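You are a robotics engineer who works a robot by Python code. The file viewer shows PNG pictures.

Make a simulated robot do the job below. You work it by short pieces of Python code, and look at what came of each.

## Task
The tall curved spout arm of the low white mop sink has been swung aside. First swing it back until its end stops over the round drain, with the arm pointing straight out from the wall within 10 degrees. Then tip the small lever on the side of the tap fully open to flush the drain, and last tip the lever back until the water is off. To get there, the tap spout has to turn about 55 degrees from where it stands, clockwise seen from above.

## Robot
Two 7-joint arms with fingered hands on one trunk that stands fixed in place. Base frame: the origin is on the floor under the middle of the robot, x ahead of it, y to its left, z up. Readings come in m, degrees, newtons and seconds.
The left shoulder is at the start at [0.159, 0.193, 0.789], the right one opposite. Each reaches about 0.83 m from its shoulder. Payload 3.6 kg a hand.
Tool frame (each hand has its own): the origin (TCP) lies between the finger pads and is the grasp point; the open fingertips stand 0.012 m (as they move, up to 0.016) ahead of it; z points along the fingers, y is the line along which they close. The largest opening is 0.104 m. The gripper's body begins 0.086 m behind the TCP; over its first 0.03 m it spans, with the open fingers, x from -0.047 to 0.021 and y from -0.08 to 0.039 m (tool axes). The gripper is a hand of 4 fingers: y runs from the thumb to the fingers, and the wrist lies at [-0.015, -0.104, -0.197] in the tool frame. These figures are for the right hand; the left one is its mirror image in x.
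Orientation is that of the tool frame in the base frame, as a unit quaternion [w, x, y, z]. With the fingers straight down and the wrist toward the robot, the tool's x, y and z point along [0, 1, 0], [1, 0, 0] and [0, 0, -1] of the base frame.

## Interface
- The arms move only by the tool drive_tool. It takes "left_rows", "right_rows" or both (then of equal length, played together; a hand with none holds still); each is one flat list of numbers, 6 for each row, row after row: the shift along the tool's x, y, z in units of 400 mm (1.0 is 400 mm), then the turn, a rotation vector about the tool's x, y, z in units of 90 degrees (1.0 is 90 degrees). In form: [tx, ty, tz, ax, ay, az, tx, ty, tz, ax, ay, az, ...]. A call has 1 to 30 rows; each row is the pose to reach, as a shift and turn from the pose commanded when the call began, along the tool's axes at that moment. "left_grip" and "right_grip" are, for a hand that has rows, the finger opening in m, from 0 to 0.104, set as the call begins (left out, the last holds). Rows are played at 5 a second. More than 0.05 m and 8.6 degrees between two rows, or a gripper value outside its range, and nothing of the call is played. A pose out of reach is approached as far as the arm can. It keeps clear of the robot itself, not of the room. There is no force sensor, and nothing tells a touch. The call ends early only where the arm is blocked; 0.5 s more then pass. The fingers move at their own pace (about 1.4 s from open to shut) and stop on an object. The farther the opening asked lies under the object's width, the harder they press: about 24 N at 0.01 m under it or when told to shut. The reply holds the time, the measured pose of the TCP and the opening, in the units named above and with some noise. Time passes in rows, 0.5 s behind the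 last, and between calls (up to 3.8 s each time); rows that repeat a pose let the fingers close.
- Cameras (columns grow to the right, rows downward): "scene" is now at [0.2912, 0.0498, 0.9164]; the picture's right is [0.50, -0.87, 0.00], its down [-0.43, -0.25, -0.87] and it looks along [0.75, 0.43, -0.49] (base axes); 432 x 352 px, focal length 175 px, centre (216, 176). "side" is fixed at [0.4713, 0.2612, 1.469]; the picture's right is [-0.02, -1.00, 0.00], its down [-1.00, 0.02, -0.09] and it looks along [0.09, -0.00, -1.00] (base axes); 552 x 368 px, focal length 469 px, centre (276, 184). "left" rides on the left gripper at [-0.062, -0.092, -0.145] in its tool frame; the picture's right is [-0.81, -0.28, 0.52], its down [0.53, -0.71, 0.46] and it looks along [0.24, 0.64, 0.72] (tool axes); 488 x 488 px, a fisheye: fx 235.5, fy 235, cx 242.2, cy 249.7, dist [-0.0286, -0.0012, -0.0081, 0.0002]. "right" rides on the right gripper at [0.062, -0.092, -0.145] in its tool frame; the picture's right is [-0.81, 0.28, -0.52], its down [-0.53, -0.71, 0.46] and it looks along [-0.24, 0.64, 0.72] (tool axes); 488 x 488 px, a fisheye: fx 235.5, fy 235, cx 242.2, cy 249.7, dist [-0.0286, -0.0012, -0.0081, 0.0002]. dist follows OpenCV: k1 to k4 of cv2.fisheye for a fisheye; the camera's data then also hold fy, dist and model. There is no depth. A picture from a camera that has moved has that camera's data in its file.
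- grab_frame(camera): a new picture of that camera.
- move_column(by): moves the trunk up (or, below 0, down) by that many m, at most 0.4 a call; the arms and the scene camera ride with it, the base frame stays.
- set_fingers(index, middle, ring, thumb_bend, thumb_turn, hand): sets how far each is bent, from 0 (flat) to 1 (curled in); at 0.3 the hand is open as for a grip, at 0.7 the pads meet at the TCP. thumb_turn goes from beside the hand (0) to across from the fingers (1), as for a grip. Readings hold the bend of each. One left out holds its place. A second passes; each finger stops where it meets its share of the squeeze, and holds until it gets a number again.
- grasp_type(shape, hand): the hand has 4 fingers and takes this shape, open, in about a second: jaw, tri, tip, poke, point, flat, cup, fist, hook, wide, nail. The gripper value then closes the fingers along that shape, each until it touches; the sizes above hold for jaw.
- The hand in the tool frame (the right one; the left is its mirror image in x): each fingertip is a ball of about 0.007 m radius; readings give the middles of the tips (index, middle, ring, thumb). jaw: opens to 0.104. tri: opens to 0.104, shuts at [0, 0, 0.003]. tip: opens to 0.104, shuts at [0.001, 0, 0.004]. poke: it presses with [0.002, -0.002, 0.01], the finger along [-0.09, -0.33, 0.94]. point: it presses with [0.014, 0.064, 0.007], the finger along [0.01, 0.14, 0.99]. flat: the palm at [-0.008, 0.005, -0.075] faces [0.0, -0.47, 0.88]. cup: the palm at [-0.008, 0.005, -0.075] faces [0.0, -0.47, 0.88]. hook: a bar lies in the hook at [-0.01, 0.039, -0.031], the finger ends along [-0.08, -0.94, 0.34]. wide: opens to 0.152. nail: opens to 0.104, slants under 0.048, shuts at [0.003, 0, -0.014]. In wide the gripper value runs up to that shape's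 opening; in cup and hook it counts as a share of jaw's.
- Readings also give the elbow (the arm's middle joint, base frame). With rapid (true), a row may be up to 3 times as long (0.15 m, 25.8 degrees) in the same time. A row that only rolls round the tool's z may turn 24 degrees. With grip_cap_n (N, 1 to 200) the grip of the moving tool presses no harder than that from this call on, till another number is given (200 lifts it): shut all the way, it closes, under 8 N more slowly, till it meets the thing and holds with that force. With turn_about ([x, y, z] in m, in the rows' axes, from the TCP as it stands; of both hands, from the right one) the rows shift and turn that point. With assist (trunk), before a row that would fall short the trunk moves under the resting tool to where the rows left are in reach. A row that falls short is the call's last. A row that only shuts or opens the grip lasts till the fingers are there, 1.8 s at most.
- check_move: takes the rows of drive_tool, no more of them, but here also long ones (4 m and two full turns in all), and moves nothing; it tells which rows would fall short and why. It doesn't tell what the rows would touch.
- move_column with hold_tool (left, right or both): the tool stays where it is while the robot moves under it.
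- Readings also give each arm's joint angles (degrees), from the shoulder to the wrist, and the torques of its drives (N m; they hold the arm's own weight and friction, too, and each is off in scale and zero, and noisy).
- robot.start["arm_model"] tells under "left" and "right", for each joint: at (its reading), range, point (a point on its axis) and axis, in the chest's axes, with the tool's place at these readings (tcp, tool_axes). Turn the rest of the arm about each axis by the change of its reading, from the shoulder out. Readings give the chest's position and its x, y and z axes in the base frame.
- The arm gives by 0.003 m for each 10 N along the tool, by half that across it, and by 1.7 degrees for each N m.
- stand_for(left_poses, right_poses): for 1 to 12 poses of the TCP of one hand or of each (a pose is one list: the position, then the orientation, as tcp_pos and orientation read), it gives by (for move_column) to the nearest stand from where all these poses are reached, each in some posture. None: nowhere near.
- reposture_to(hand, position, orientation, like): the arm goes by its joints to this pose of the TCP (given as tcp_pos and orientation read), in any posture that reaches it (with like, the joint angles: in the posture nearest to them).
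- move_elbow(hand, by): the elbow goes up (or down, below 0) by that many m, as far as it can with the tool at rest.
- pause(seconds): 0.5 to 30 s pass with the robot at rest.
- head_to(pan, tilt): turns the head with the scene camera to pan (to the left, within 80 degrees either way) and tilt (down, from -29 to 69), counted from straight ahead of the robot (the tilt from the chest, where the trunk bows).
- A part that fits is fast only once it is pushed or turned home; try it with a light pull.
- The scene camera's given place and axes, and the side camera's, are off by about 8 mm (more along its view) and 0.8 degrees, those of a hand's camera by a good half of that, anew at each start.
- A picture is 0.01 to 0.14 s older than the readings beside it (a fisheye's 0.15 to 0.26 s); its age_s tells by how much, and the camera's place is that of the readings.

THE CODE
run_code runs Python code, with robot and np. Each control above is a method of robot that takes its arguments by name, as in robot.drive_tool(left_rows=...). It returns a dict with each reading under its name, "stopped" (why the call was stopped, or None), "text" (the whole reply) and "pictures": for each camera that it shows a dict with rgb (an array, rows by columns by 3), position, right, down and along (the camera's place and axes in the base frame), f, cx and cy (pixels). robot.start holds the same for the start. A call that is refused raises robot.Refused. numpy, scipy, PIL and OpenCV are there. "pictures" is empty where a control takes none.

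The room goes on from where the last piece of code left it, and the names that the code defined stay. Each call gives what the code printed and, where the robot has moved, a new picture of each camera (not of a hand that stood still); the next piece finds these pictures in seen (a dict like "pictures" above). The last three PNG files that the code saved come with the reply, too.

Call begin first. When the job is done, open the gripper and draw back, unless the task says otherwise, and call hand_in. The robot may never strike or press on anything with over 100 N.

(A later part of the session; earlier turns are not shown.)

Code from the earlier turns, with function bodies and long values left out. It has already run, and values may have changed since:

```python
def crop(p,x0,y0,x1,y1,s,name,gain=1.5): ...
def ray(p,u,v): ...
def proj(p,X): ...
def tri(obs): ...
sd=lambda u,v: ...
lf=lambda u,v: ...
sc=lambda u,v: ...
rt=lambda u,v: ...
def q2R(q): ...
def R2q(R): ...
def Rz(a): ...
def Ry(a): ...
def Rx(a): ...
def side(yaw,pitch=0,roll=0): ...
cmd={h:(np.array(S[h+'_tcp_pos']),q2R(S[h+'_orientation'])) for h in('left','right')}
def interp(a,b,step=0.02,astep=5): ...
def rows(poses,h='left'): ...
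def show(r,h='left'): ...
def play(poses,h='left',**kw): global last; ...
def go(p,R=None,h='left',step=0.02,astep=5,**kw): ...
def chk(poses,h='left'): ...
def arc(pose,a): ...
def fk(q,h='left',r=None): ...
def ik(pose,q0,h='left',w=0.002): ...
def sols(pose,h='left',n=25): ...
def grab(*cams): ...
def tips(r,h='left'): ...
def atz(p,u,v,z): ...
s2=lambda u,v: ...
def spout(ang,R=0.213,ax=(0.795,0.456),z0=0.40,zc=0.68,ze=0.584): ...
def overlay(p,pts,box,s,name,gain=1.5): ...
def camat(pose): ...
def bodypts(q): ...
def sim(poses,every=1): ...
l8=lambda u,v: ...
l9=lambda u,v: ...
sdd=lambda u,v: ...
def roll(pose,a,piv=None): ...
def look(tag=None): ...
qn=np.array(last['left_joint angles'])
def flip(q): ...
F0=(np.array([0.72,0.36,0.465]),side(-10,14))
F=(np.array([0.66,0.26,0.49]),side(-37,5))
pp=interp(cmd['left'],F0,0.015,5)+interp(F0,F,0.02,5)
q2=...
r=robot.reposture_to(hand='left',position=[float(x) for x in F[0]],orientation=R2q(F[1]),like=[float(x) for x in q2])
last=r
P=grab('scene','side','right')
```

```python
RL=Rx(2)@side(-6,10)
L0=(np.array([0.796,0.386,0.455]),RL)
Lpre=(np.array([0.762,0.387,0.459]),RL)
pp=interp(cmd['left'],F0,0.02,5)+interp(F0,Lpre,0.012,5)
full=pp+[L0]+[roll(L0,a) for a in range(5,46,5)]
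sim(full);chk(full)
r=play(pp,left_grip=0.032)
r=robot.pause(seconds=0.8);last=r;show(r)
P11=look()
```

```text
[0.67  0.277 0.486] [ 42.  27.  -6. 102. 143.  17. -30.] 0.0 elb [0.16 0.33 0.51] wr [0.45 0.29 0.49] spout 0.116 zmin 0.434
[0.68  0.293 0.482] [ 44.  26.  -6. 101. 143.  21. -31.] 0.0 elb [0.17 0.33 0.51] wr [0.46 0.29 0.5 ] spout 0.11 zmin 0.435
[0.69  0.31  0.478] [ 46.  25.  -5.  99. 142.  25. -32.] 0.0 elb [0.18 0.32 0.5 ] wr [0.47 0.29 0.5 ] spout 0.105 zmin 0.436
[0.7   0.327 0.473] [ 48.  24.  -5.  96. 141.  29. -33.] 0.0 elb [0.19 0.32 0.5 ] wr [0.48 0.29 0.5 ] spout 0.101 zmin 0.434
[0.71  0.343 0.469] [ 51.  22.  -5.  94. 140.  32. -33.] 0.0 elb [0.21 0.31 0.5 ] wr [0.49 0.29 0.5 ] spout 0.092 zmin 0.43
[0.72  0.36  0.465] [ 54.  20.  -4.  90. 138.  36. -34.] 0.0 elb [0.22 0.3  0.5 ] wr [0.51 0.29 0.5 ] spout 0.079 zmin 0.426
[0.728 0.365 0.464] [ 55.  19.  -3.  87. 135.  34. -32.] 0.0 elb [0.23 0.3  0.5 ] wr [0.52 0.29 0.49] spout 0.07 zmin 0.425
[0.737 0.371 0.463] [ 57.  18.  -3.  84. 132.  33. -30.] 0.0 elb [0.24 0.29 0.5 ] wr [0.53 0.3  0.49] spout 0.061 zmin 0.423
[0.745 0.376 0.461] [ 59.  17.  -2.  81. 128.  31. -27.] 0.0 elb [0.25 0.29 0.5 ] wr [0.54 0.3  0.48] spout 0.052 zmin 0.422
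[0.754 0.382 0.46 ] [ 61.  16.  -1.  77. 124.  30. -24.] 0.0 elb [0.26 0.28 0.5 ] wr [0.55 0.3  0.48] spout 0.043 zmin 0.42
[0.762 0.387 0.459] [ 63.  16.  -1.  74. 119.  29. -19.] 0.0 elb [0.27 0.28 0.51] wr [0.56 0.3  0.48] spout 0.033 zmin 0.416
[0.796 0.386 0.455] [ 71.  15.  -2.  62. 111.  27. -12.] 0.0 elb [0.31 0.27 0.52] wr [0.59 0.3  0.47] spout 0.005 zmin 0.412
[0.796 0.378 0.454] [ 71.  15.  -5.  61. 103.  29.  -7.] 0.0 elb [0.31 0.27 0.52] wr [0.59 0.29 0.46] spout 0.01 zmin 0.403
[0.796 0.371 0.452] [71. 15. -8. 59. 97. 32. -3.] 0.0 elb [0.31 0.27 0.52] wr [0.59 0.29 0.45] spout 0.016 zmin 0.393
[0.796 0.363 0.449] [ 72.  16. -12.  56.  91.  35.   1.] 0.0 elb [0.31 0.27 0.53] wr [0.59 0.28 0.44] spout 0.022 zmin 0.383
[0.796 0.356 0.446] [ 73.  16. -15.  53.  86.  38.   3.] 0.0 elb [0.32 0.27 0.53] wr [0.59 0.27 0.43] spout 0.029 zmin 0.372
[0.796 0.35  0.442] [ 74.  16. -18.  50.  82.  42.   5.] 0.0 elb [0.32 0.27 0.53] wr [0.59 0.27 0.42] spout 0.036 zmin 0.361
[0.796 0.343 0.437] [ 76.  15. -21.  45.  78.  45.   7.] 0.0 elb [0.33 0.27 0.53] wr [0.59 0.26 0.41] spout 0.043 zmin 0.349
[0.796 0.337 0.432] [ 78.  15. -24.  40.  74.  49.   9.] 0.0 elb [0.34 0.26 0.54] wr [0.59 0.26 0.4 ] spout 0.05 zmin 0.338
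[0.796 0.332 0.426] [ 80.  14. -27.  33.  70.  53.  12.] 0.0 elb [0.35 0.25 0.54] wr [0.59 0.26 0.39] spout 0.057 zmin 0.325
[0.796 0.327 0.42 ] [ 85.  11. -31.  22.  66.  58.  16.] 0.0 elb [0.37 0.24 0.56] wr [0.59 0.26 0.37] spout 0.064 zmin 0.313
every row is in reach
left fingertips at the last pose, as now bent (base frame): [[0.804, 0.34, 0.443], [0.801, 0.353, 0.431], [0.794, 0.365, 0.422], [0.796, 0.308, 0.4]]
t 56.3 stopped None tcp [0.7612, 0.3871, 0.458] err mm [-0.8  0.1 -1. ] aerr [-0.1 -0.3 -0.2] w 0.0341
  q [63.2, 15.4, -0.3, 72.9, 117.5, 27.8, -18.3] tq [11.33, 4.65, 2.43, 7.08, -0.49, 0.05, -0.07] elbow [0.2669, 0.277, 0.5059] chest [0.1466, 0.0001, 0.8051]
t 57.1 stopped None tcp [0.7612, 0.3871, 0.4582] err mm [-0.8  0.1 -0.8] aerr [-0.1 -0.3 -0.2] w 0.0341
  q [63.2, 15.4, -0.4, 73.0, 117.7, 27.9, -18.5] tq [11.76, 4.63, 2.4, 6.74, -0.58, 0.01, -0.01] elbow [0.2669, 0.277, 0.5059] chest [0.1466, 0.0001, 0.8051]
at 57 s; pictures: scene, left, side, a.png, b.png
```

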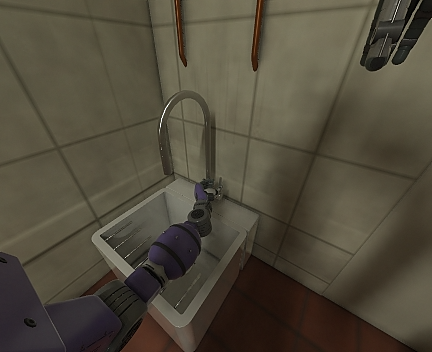

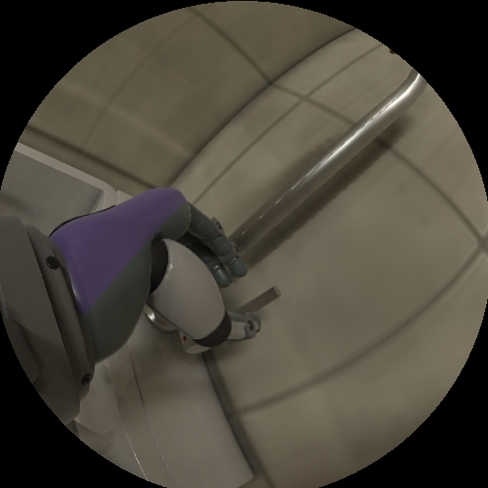

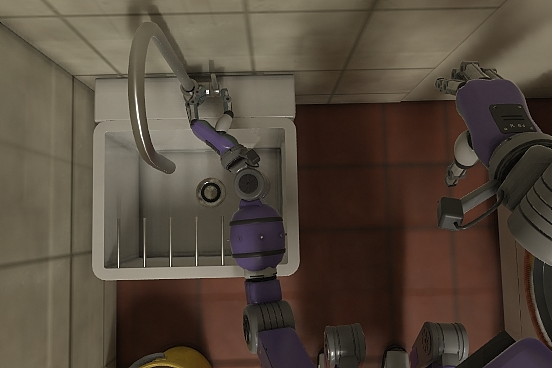

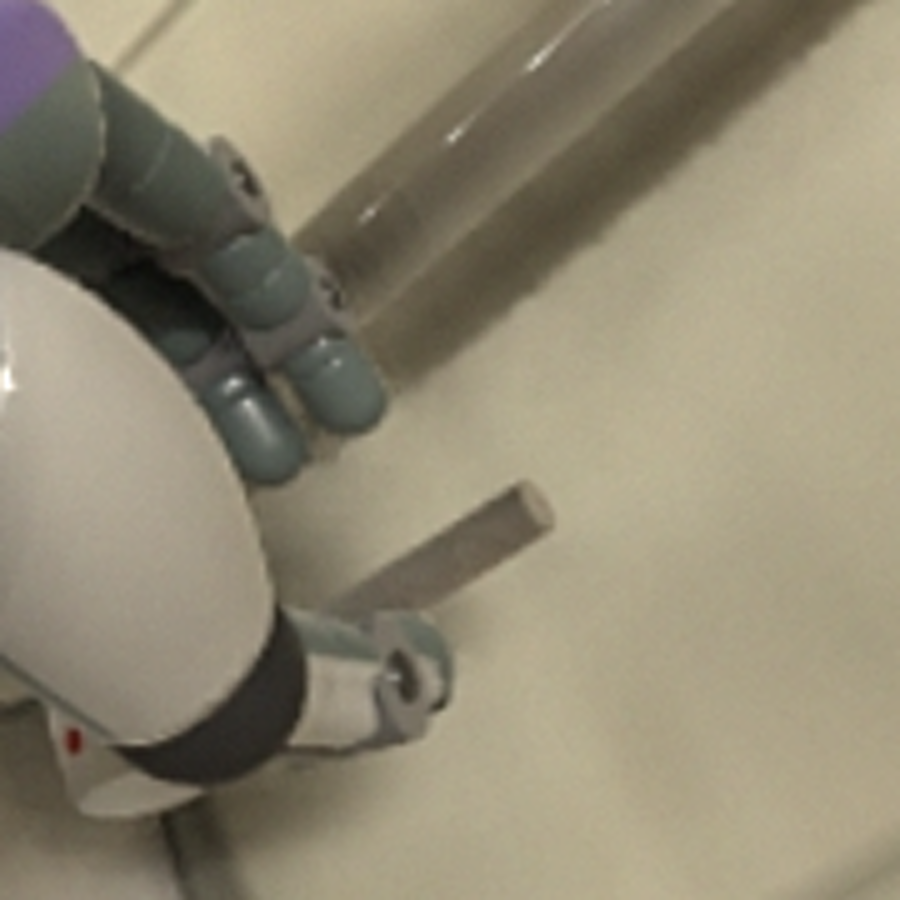

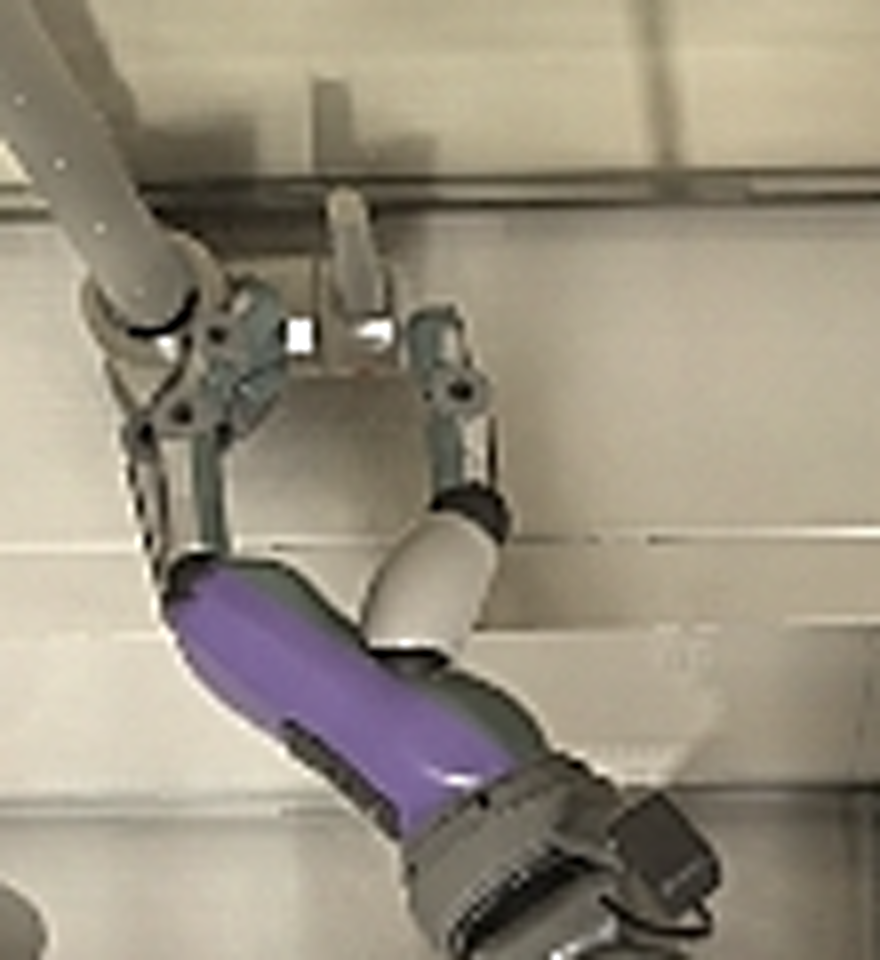

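```python
RL=Rx(2)@side(-2,10)
L0=(np.array([0.7945,0.3855,0.456]),RL)
r=go([0.764,0.386,0.459],RL,left_grip=0.024)
r=robot.pause(seconds=0.5)
r=go(*L0,step=0.006)
r=robot.pause(seconds=0.6);last=r;show(r);print(r['left_fingertips'])
P12=look()
```

```text
t 57.8 stopped None tcp [0.7616, 0.3871, 0.4591] err mm [-2.4  1.1  0.1] aerr [ 0.  -0.1 -0.1] w 0.0281
  q [64.7, 12.8, 0.1, 71.6, 113.6, 31.9, -17.0] tq [12.38, 3.1, 2.03, 6.47, -0.71, 0.06, 0.06] elbow [0.2748, 0.2624, 0.5072] chest [0.1466, 0.0002, 0.8051]
t 60.0 stopped None tcp [0.7953, 0.3839, 0.4555] err mm [ 0.8 -1.6 -0.5] aerr [ 0.1 -0.1 -0.1] w 0.0214
  q [71.7, 12.1, -1.3, 60.9, 106.9, 30.7, -9.8] tq [13.45, 2.8, 1.66, 6.29, -0.72, 0.21, 0.03] elbow [0.3095, 0.2601, 0.5211] chest [0.1466, 0.0001, 0.8051]
t 60.6 stopped None tcp [0.7953, 0.384, 0.4554] err mm [ 0.8 -1.5 -0.6] aerr [ 0.1 -0.1 -0.1] w 0.0214
  q [71.7, 12.1, -1.3, 60.9, 107.0, 30.7, -9.9] tq [13.08, 3.32, 1.87, 6.68, -0.65, 0.11, -0.01] elbow [0.3095, 0.2601, 0.5211] chest [0.1466, 0.0001, 0.8051]
[[-0.0055, 0.0188, 0.0034], [0.0104, 0.0181, 0.004], [0.0276, 0.0206, -0.0002], [0.0001, -0.0197, 0.0028]]
at 61 s; pictures: scene, left, side, a.png, b.png
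```

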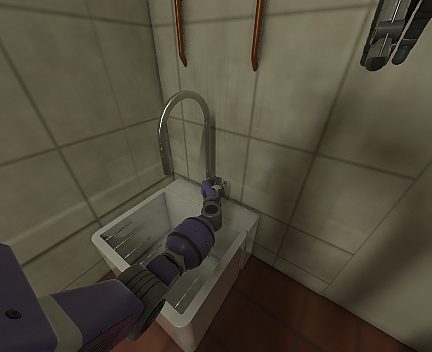

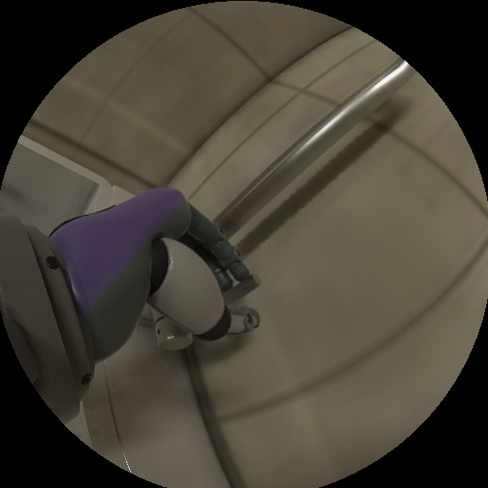

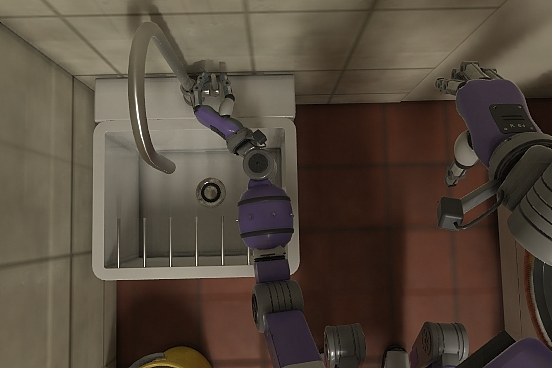

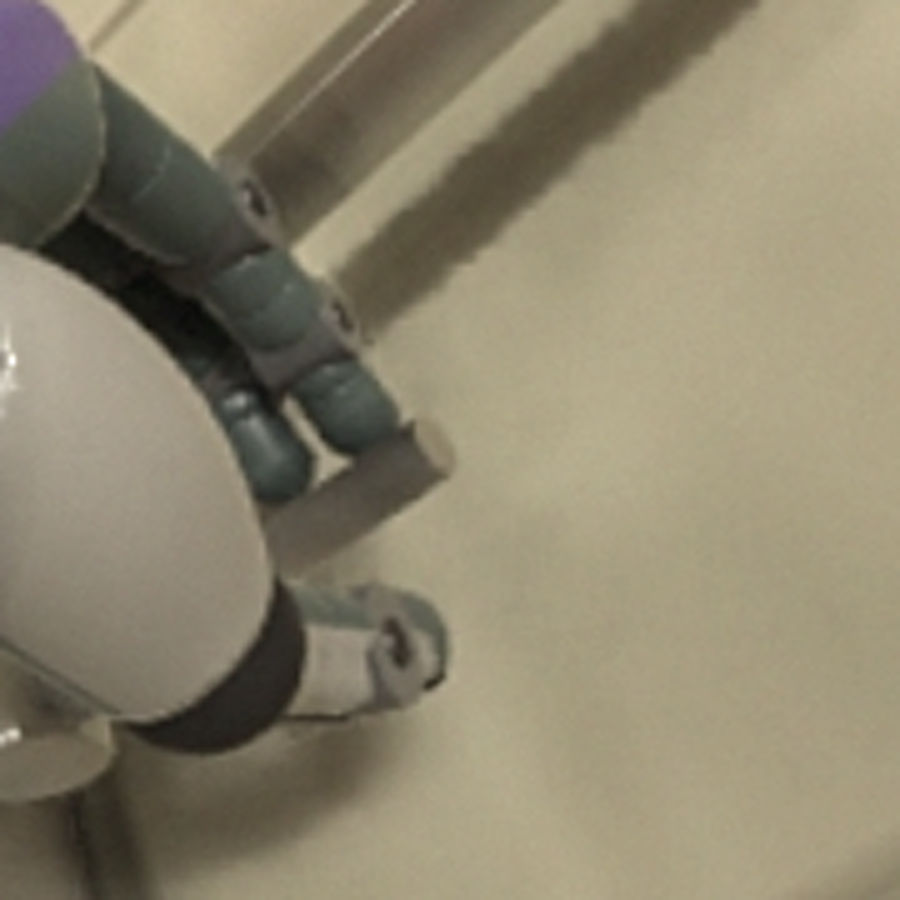

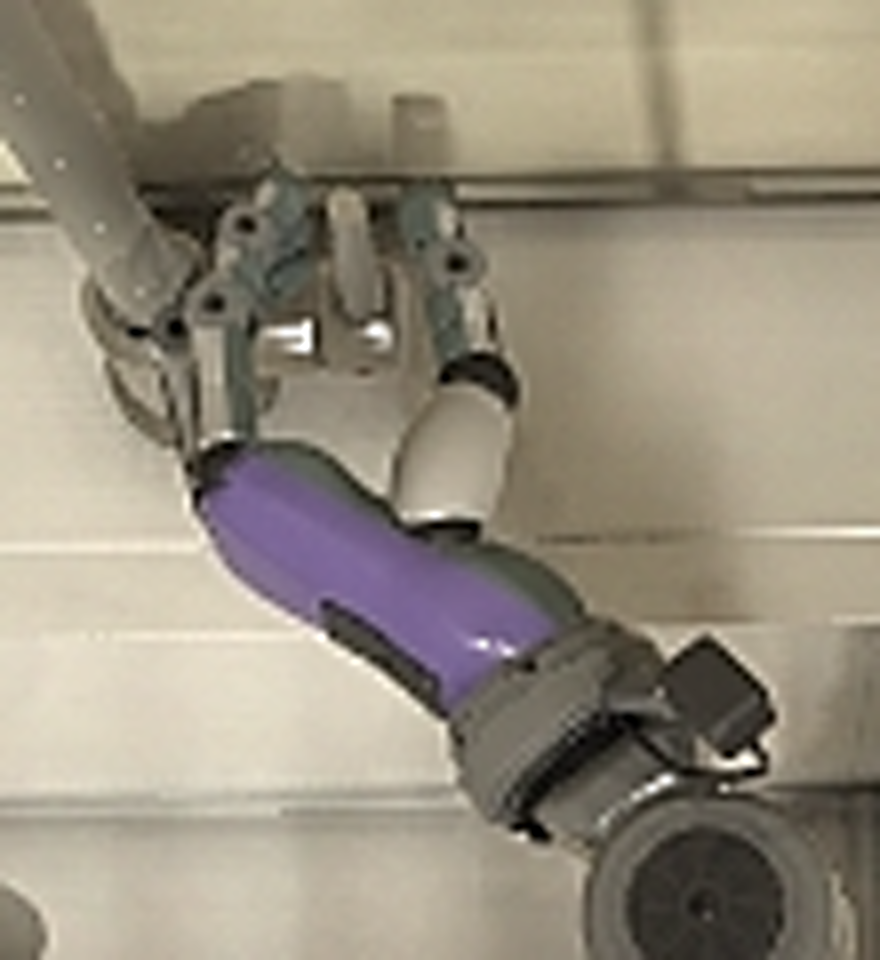

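```python
L0=(np.array([0.7945,0.3868,0.456]),RL)
r=play([L0])
r=play([L0]*2,left_grip=0.0,grip_cap_n=10)
r=robot.pause(seconds=1.0);last=r;show(r);print(r['left_fingertips'],r['left_bend'])
P13=look()
```

```text
t 61.0 stopped None tcp [0.7946, 0.3857, 0.4549] err mm [ 0.1 -1.1 -1.1] aerr [ 0.1 -0.1 -0.1] w 0.0214
  q [71.8, 12.2, -1.2, 60.7, 107.0, 30.5, -9.8] tq [13.56, 3.4, 1.68, 6.29, -0.66, 0.05, 0.01] elbow [0.3121, 0.2587, 0.5215] chest [0.1467, 0.0001, 0.8051]
t 62.6 stopped None tcp [0.7953, 0.3849, 0.4538] err mm [ 0.8 -1.9 -2.2] aerr [ 0.2  0.  -0.2] w 0.0003
  q [72.0, 12.2, -1.3, 60.5, 106.7, 30.6, -9.7] tq [12.98, 4.18, 2.39, 6.19, -0.58, 0.52, 0.14] elbow [0.3105, 0.2582, 0.52] chest [0.1467, 0.0001, 0.805]
t 63.6 stopped None tcp [0.7952, 0.3849, 0.4539] err mm [ 0.7 -1.9 -2.1] aerr [ 0.3  0.  -0.1] w 0.0003
  q [72.0, 12.2, -1.3, 60.5, 106.8, 30.6, -9.8] tq [12.64, 4.01, 2.61, 6.19, -0.52, 0.6, 0.13] elbow [0.3105, 0.2582, 0.52] chest [0.1467, 0.0, 0.805]
[[-0.0062, 0.007, 0.004], [0.0115, 0.01, 0.0038], [0.0286, 0.0108, 0.0009], [0.0001, -0.0094, 0.0043]] [0.7, 0.68, 0.67, 0.7, 1.0]
at 64 s; pictures: scene, left, side, a.png, b.png
```

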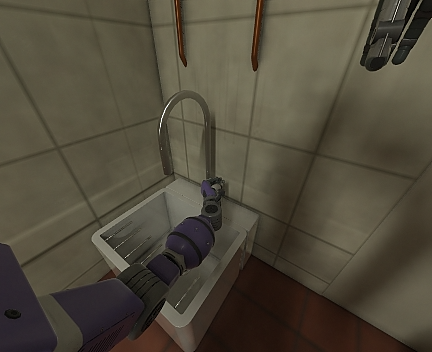

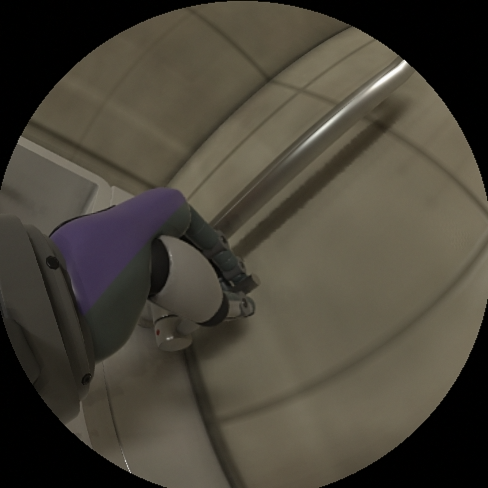

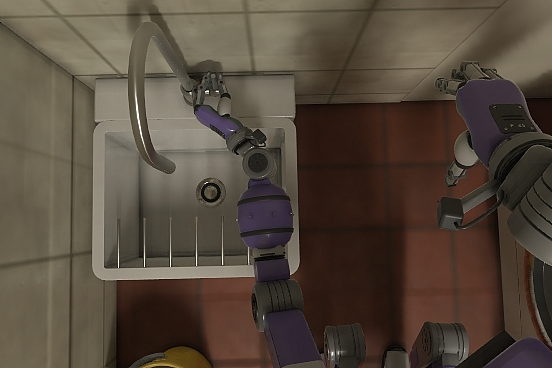

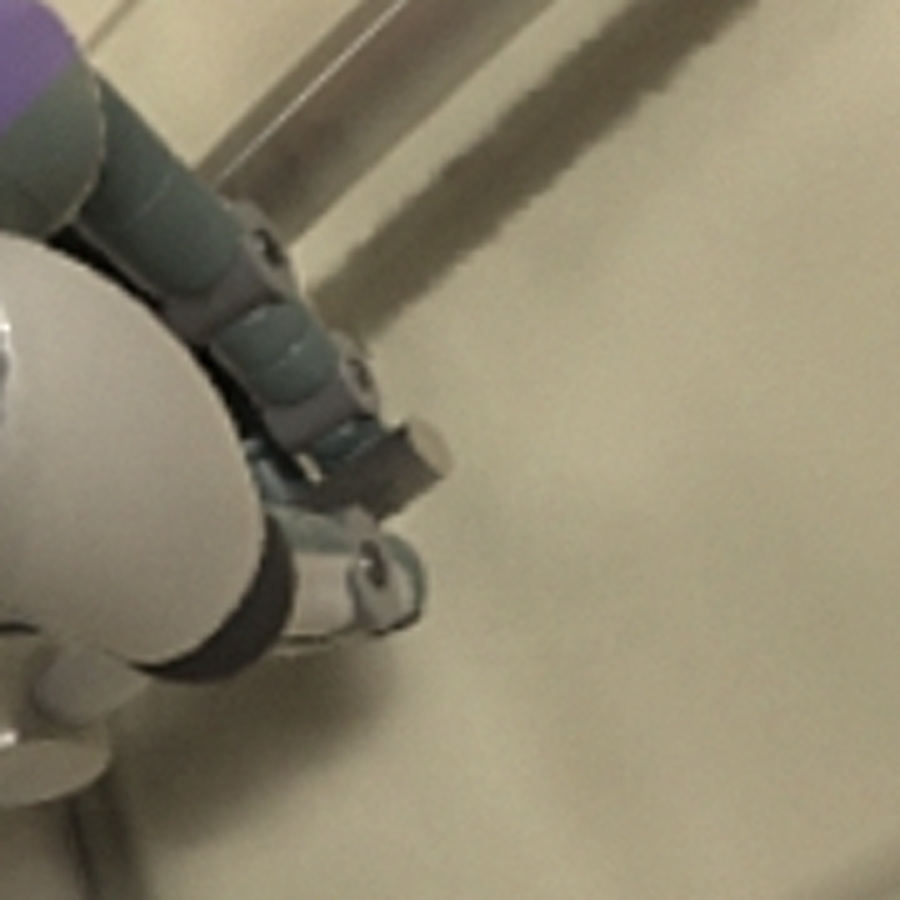

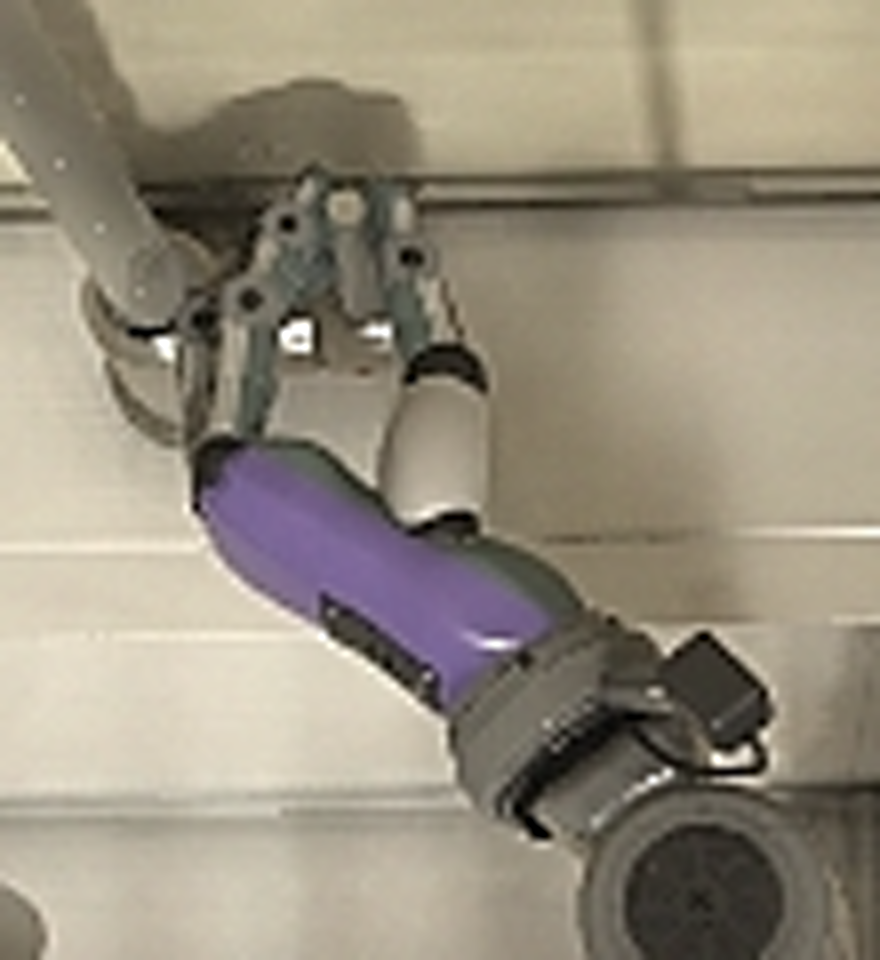

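```python
PIV=np.array([0.792,0.402,0.366])
ang=0
def tip_to(a,st=1.5):
    global ang,last
    n=max(1,int(np.ceil(abs(a-ang)/st)))
    r=play([roll(L0,x) for x in np.linspace(ang,a,n+1)[1:]]);ang=a
    print('  tips',r['left_fingertips'],r['left_bend'])
    return r
r=tip_to(5,1.25)
P14=look()
```

```text
t 64.7 stopped None tcp [0.7956, 0.3833, 0.4541] err mm [ 1.1  4.3 -0.2] aerr [-0.1 -0.1  0.3] w 0.0012
  q [72.5, 12.5, -3.6, 58.3, 99.7, 32.8, -5.3] tq [12.19, -0.71, 0.24, 6.77, -0.52, -0.37, 0.04] elbow [0.3134, 0.2569, 0.5251] chest [0.1468, 0.0003, 0.805]
  tips [[-0.0059, 0.0092, 0.0047], [0.0108, 0.0105, 0.0043], [0.0278, 0.011, 0.0011], [0.0008, -0.0072, 0.0023]] [0.68, 0.67, 0.67, 0.7, 1.0]
at 65 s; pictures: scene, left, side, a.png, b.png
```

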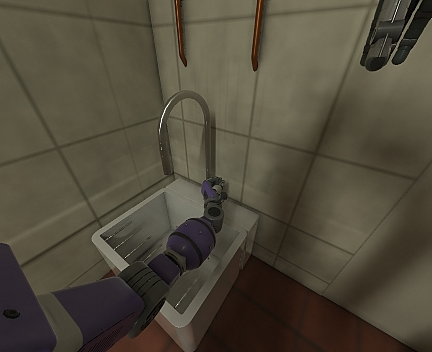

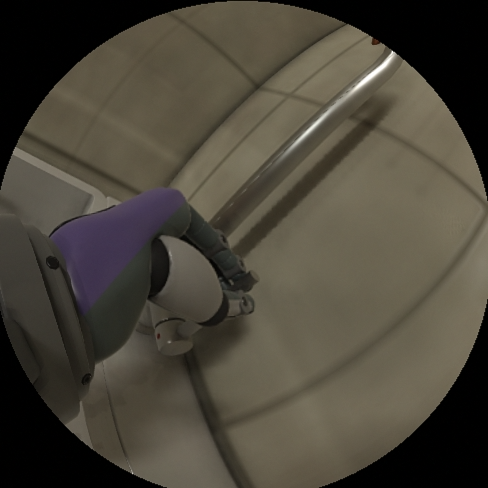

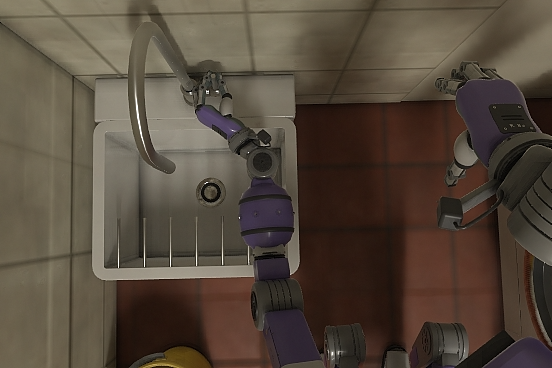

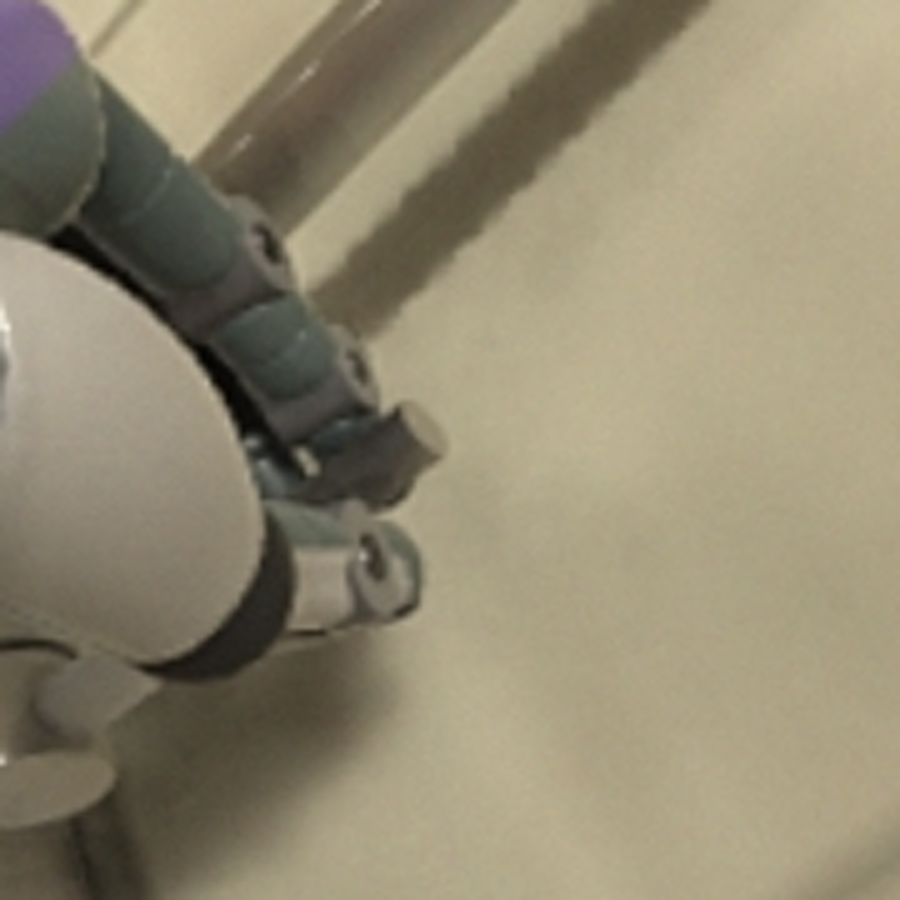

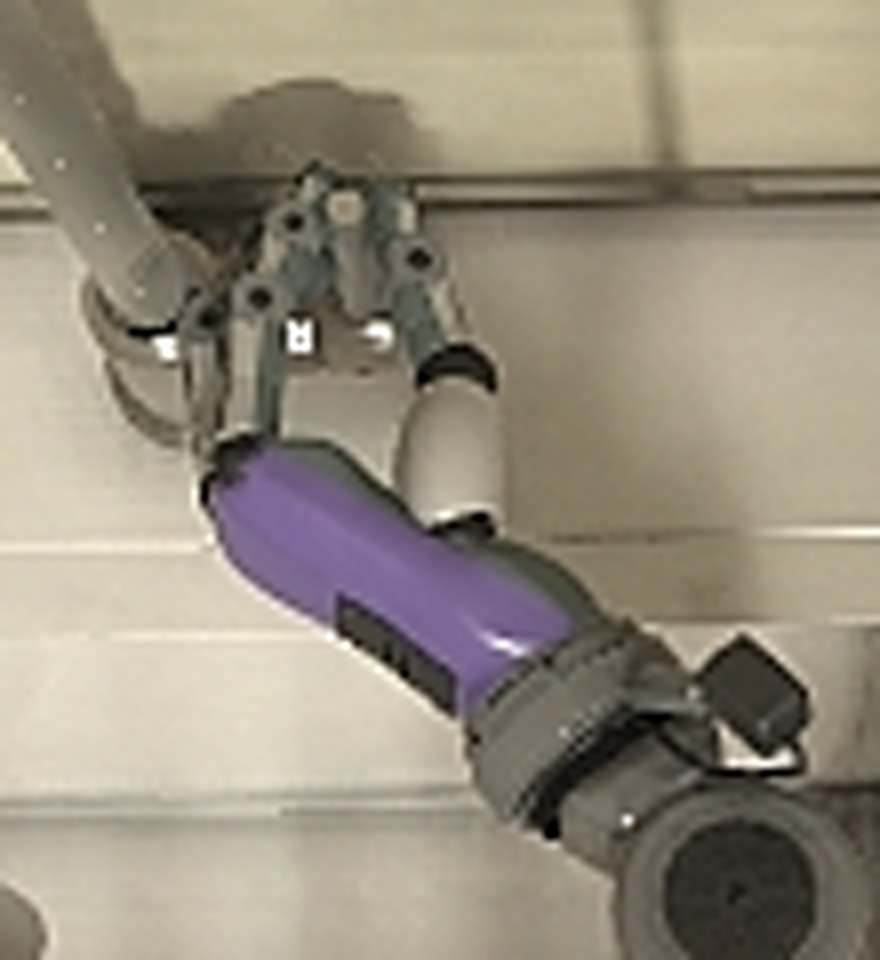

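```python
r=tip_to(0,2.5)
def pitchp(pose,a,piv=None):
    piv=PIV if piv is None else piv
    return (piv+Ry(-a)@(pose[0]-piv),Ry(-a)@pose[1])
r=play([pitchp(L0,a) for a in (1.25,2.5,3.75,5)]);print(r['left_fingertips'],r['left_bend'])
P15=look()
```

```text
t 65.4 stopped None tcp [0.7968, 0.3858, 0.4542] err mm [ 2.3 -1.  -1.8] aerr [ 0.3  0.  -0.1] w 0.0023
  q [72.1, 11.9, -0.9, 60.3, 106.5, 30.3, -10.0] tq [13.04, 4.1, 3.09, 7.21, -0.6, 0.64, 0.22] elbow [0.3123, 0.2595, 0.5225] chest [0.1469, 0.0001, 0.805]
  tips [[-0.0068, 0.0063, 0.0038], [0.0115, 0.0101, 0.0028], [0.027, 0.0111, -0.0005], [0.001, -0.0088, 0.0035]] [0.7, 0.69, 0.67, 0.7, 1.0]
t 66.6 stopped None tcp [0.7884, 0.3859, 0.456] err mm [ 1.8 -0.9  0.1] aerr [ 0.1 -0.  -0.1] w 0.0005
  q [71.1, 13.1, -3.5, 58.6, 95.8, 31.7, 5.9] tq [12.96, 5.38, 3.53, 7.55, -0.81, 1.33, 0.3] elbow [0.3072, 0.2622, 0.5223] chest [0.1471, 0.0001, 0.805]
[[-0.0068, 0.0073, 0.0043], [0.0115, 0.0101, 0.0028], [0.027, 0.0111, -0.0005], [0.001, -0.0088, 0.0039]] [0.7, 0.68, 0.67, 0.7, 1.0]
at 67 s; pictures: scene, left, side, a.png, b.png
```

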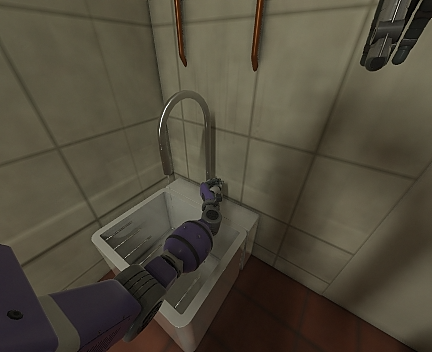

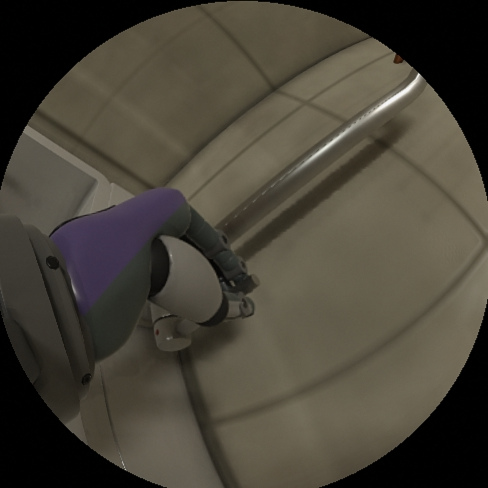

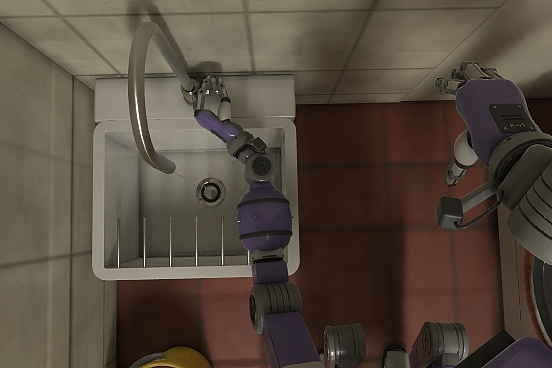

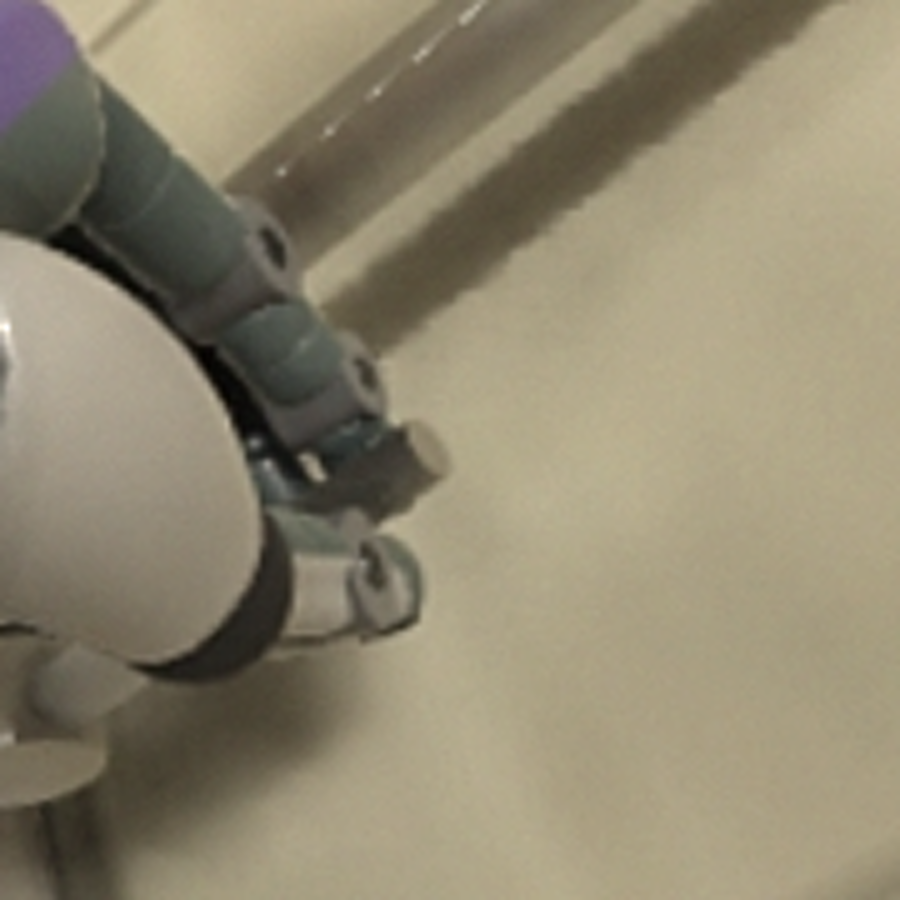

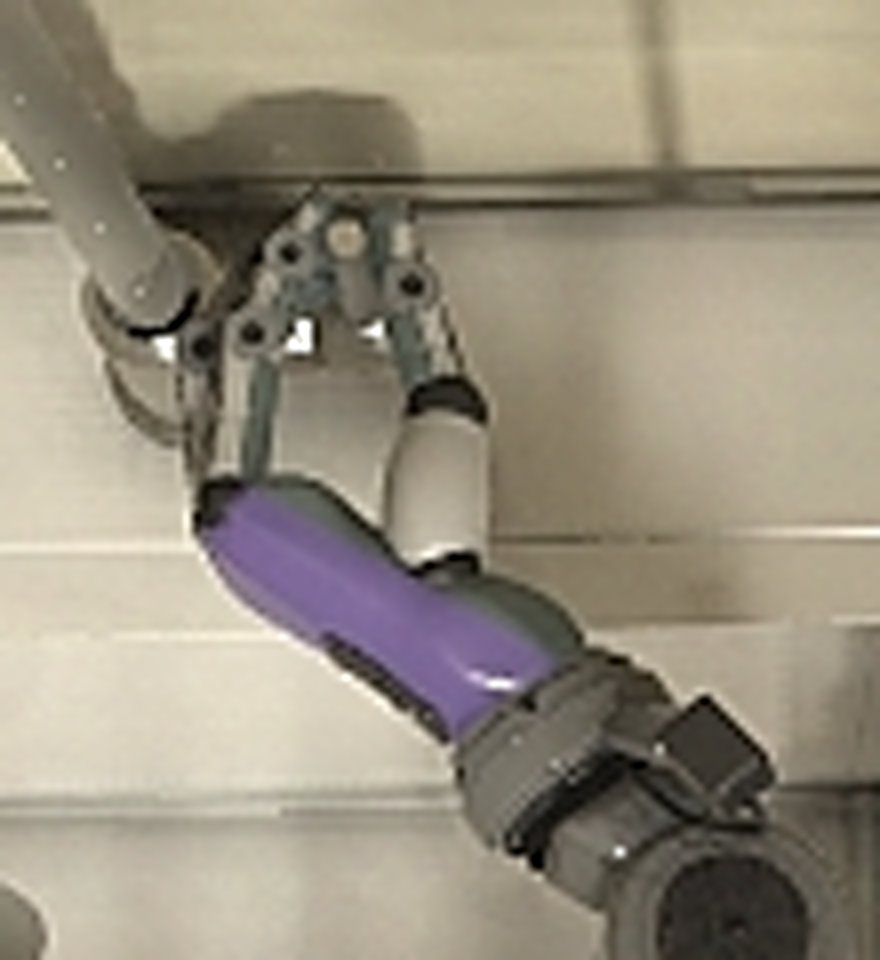

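```python
PIV=np.array([0.792,0.398,0.366])
def handrot(a):
    return a if a<=15 else 15+(a-15)*0.3
def lev(a):
    # the pinch point on the rod follows the arc; the hand turns only part of the way
    c=np.array([0.792,0.3868,0.456]); 
    Rh=Ry(-handrot(a))
    return (PIV+Ry(-a)@(c-PIV)+Rh@(L0[0]-c),Rh@L0[1])
ang=5
def tip_to(a,st=1.7):
    global ang
    n=max(1,int(np.ceil(abs(a-ang)/st)))
    r=play([lev(x) for x in np.linspace(ang,a,n+1)[1:]]);ang=a
    print('  tips',r['left_fingertips'],r['left_bend'])
    return r
sim([lev(a) for a in range(10,71,10)])
def look():
    P=grab('side','scene','left','right')
    crop(P['left'],120,210,300,390,5,'a.png',1.7)
    crop(P['side'],140,60,270,210,7,'b.png')
    crop(P['scene'],140,150,260,290,7,'c.png')
    return P
r=tip_to(15)
P16=look()
```

```text
[0.779 0.387 0.455] [70. 15. -8. 57. 88. 36. 21.] 0.0 elb [0.3  0.27 0.52] wr [0.58 0.29 0.44] spout 0.021 zmin 0.376
[0.764 0.387 0.451] [ 70.  17. -14.  52.  80.  43.  37.] 0.0 elb [0.3  0.28 0.52] wr [0.57 0.29 0.41] spout 0.034 zmin 0.35
[0.749 0.387 0.445] [ 69.  18. -16.  50.  77.  47.  44.] 0.0 elb [0.3  0.28 0.52] wr [0.56 0.29 0.39] spout 0.044 zmin 0.333
[0.736 0.387 0.436] [ 69.  18. -19.  46.  74.  51.  52.] 0.0 elb [0.3  0.28 0.52] wr [0.55 0.29 0.37] spout 0.051 zmin 0.314
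[0.725 0.387 0.425] [ 71.  17. -22.  39.  71.  57.  60.] 0.0 elb [0.3  0.27 0.52] wr [0.54 0.29 0.35] spout 0.058 zmin 0.293
[0.716 0.387 0.412] [ 76.  14. -25.  24.  67.  64.  71.] 0.0 elb [0.33 0.26 0.53] wr [0.53 0.29 0.33] spout 0.064 zmin 0.271
[0.71  0.387 0.398] [ 81.  12. -27.  11.  65.  68.  80.] 0.054 elb [0.35 0.24 0.55] wr [0.52 0.29 0.32] spout 0.073 zmin 0.259
t 73.1 stopped None tcp [0.7733, 0.3856, 0.4529] err mm [ 2.2 -1.2 -0.7] aerr [ 0.1  0.1 -0.1] w 0.0
  q [71.3, 16.0, -12.0, 51.4, 80.3, 40.5, 34.3] tq [12.36, 5.34, 3.52, 5.63, -0.5, 1.56, 0.27] elbow [0.3047, 0.2732, 0.5256] chest [0.147, 0.0001, 0.805]
  tips [[-0.0063, 0.007, 0.0043], [0.0112, 0.0103, 0.0039], [0.0271, 0.012, -0.0007], [-0.0001, -0.0095, 0.004]] [0.7, 0.68, 0.67, 0.7, 1.0]
at 73 s; pictures: scene, left, side, a.png, b.png, c.png
```

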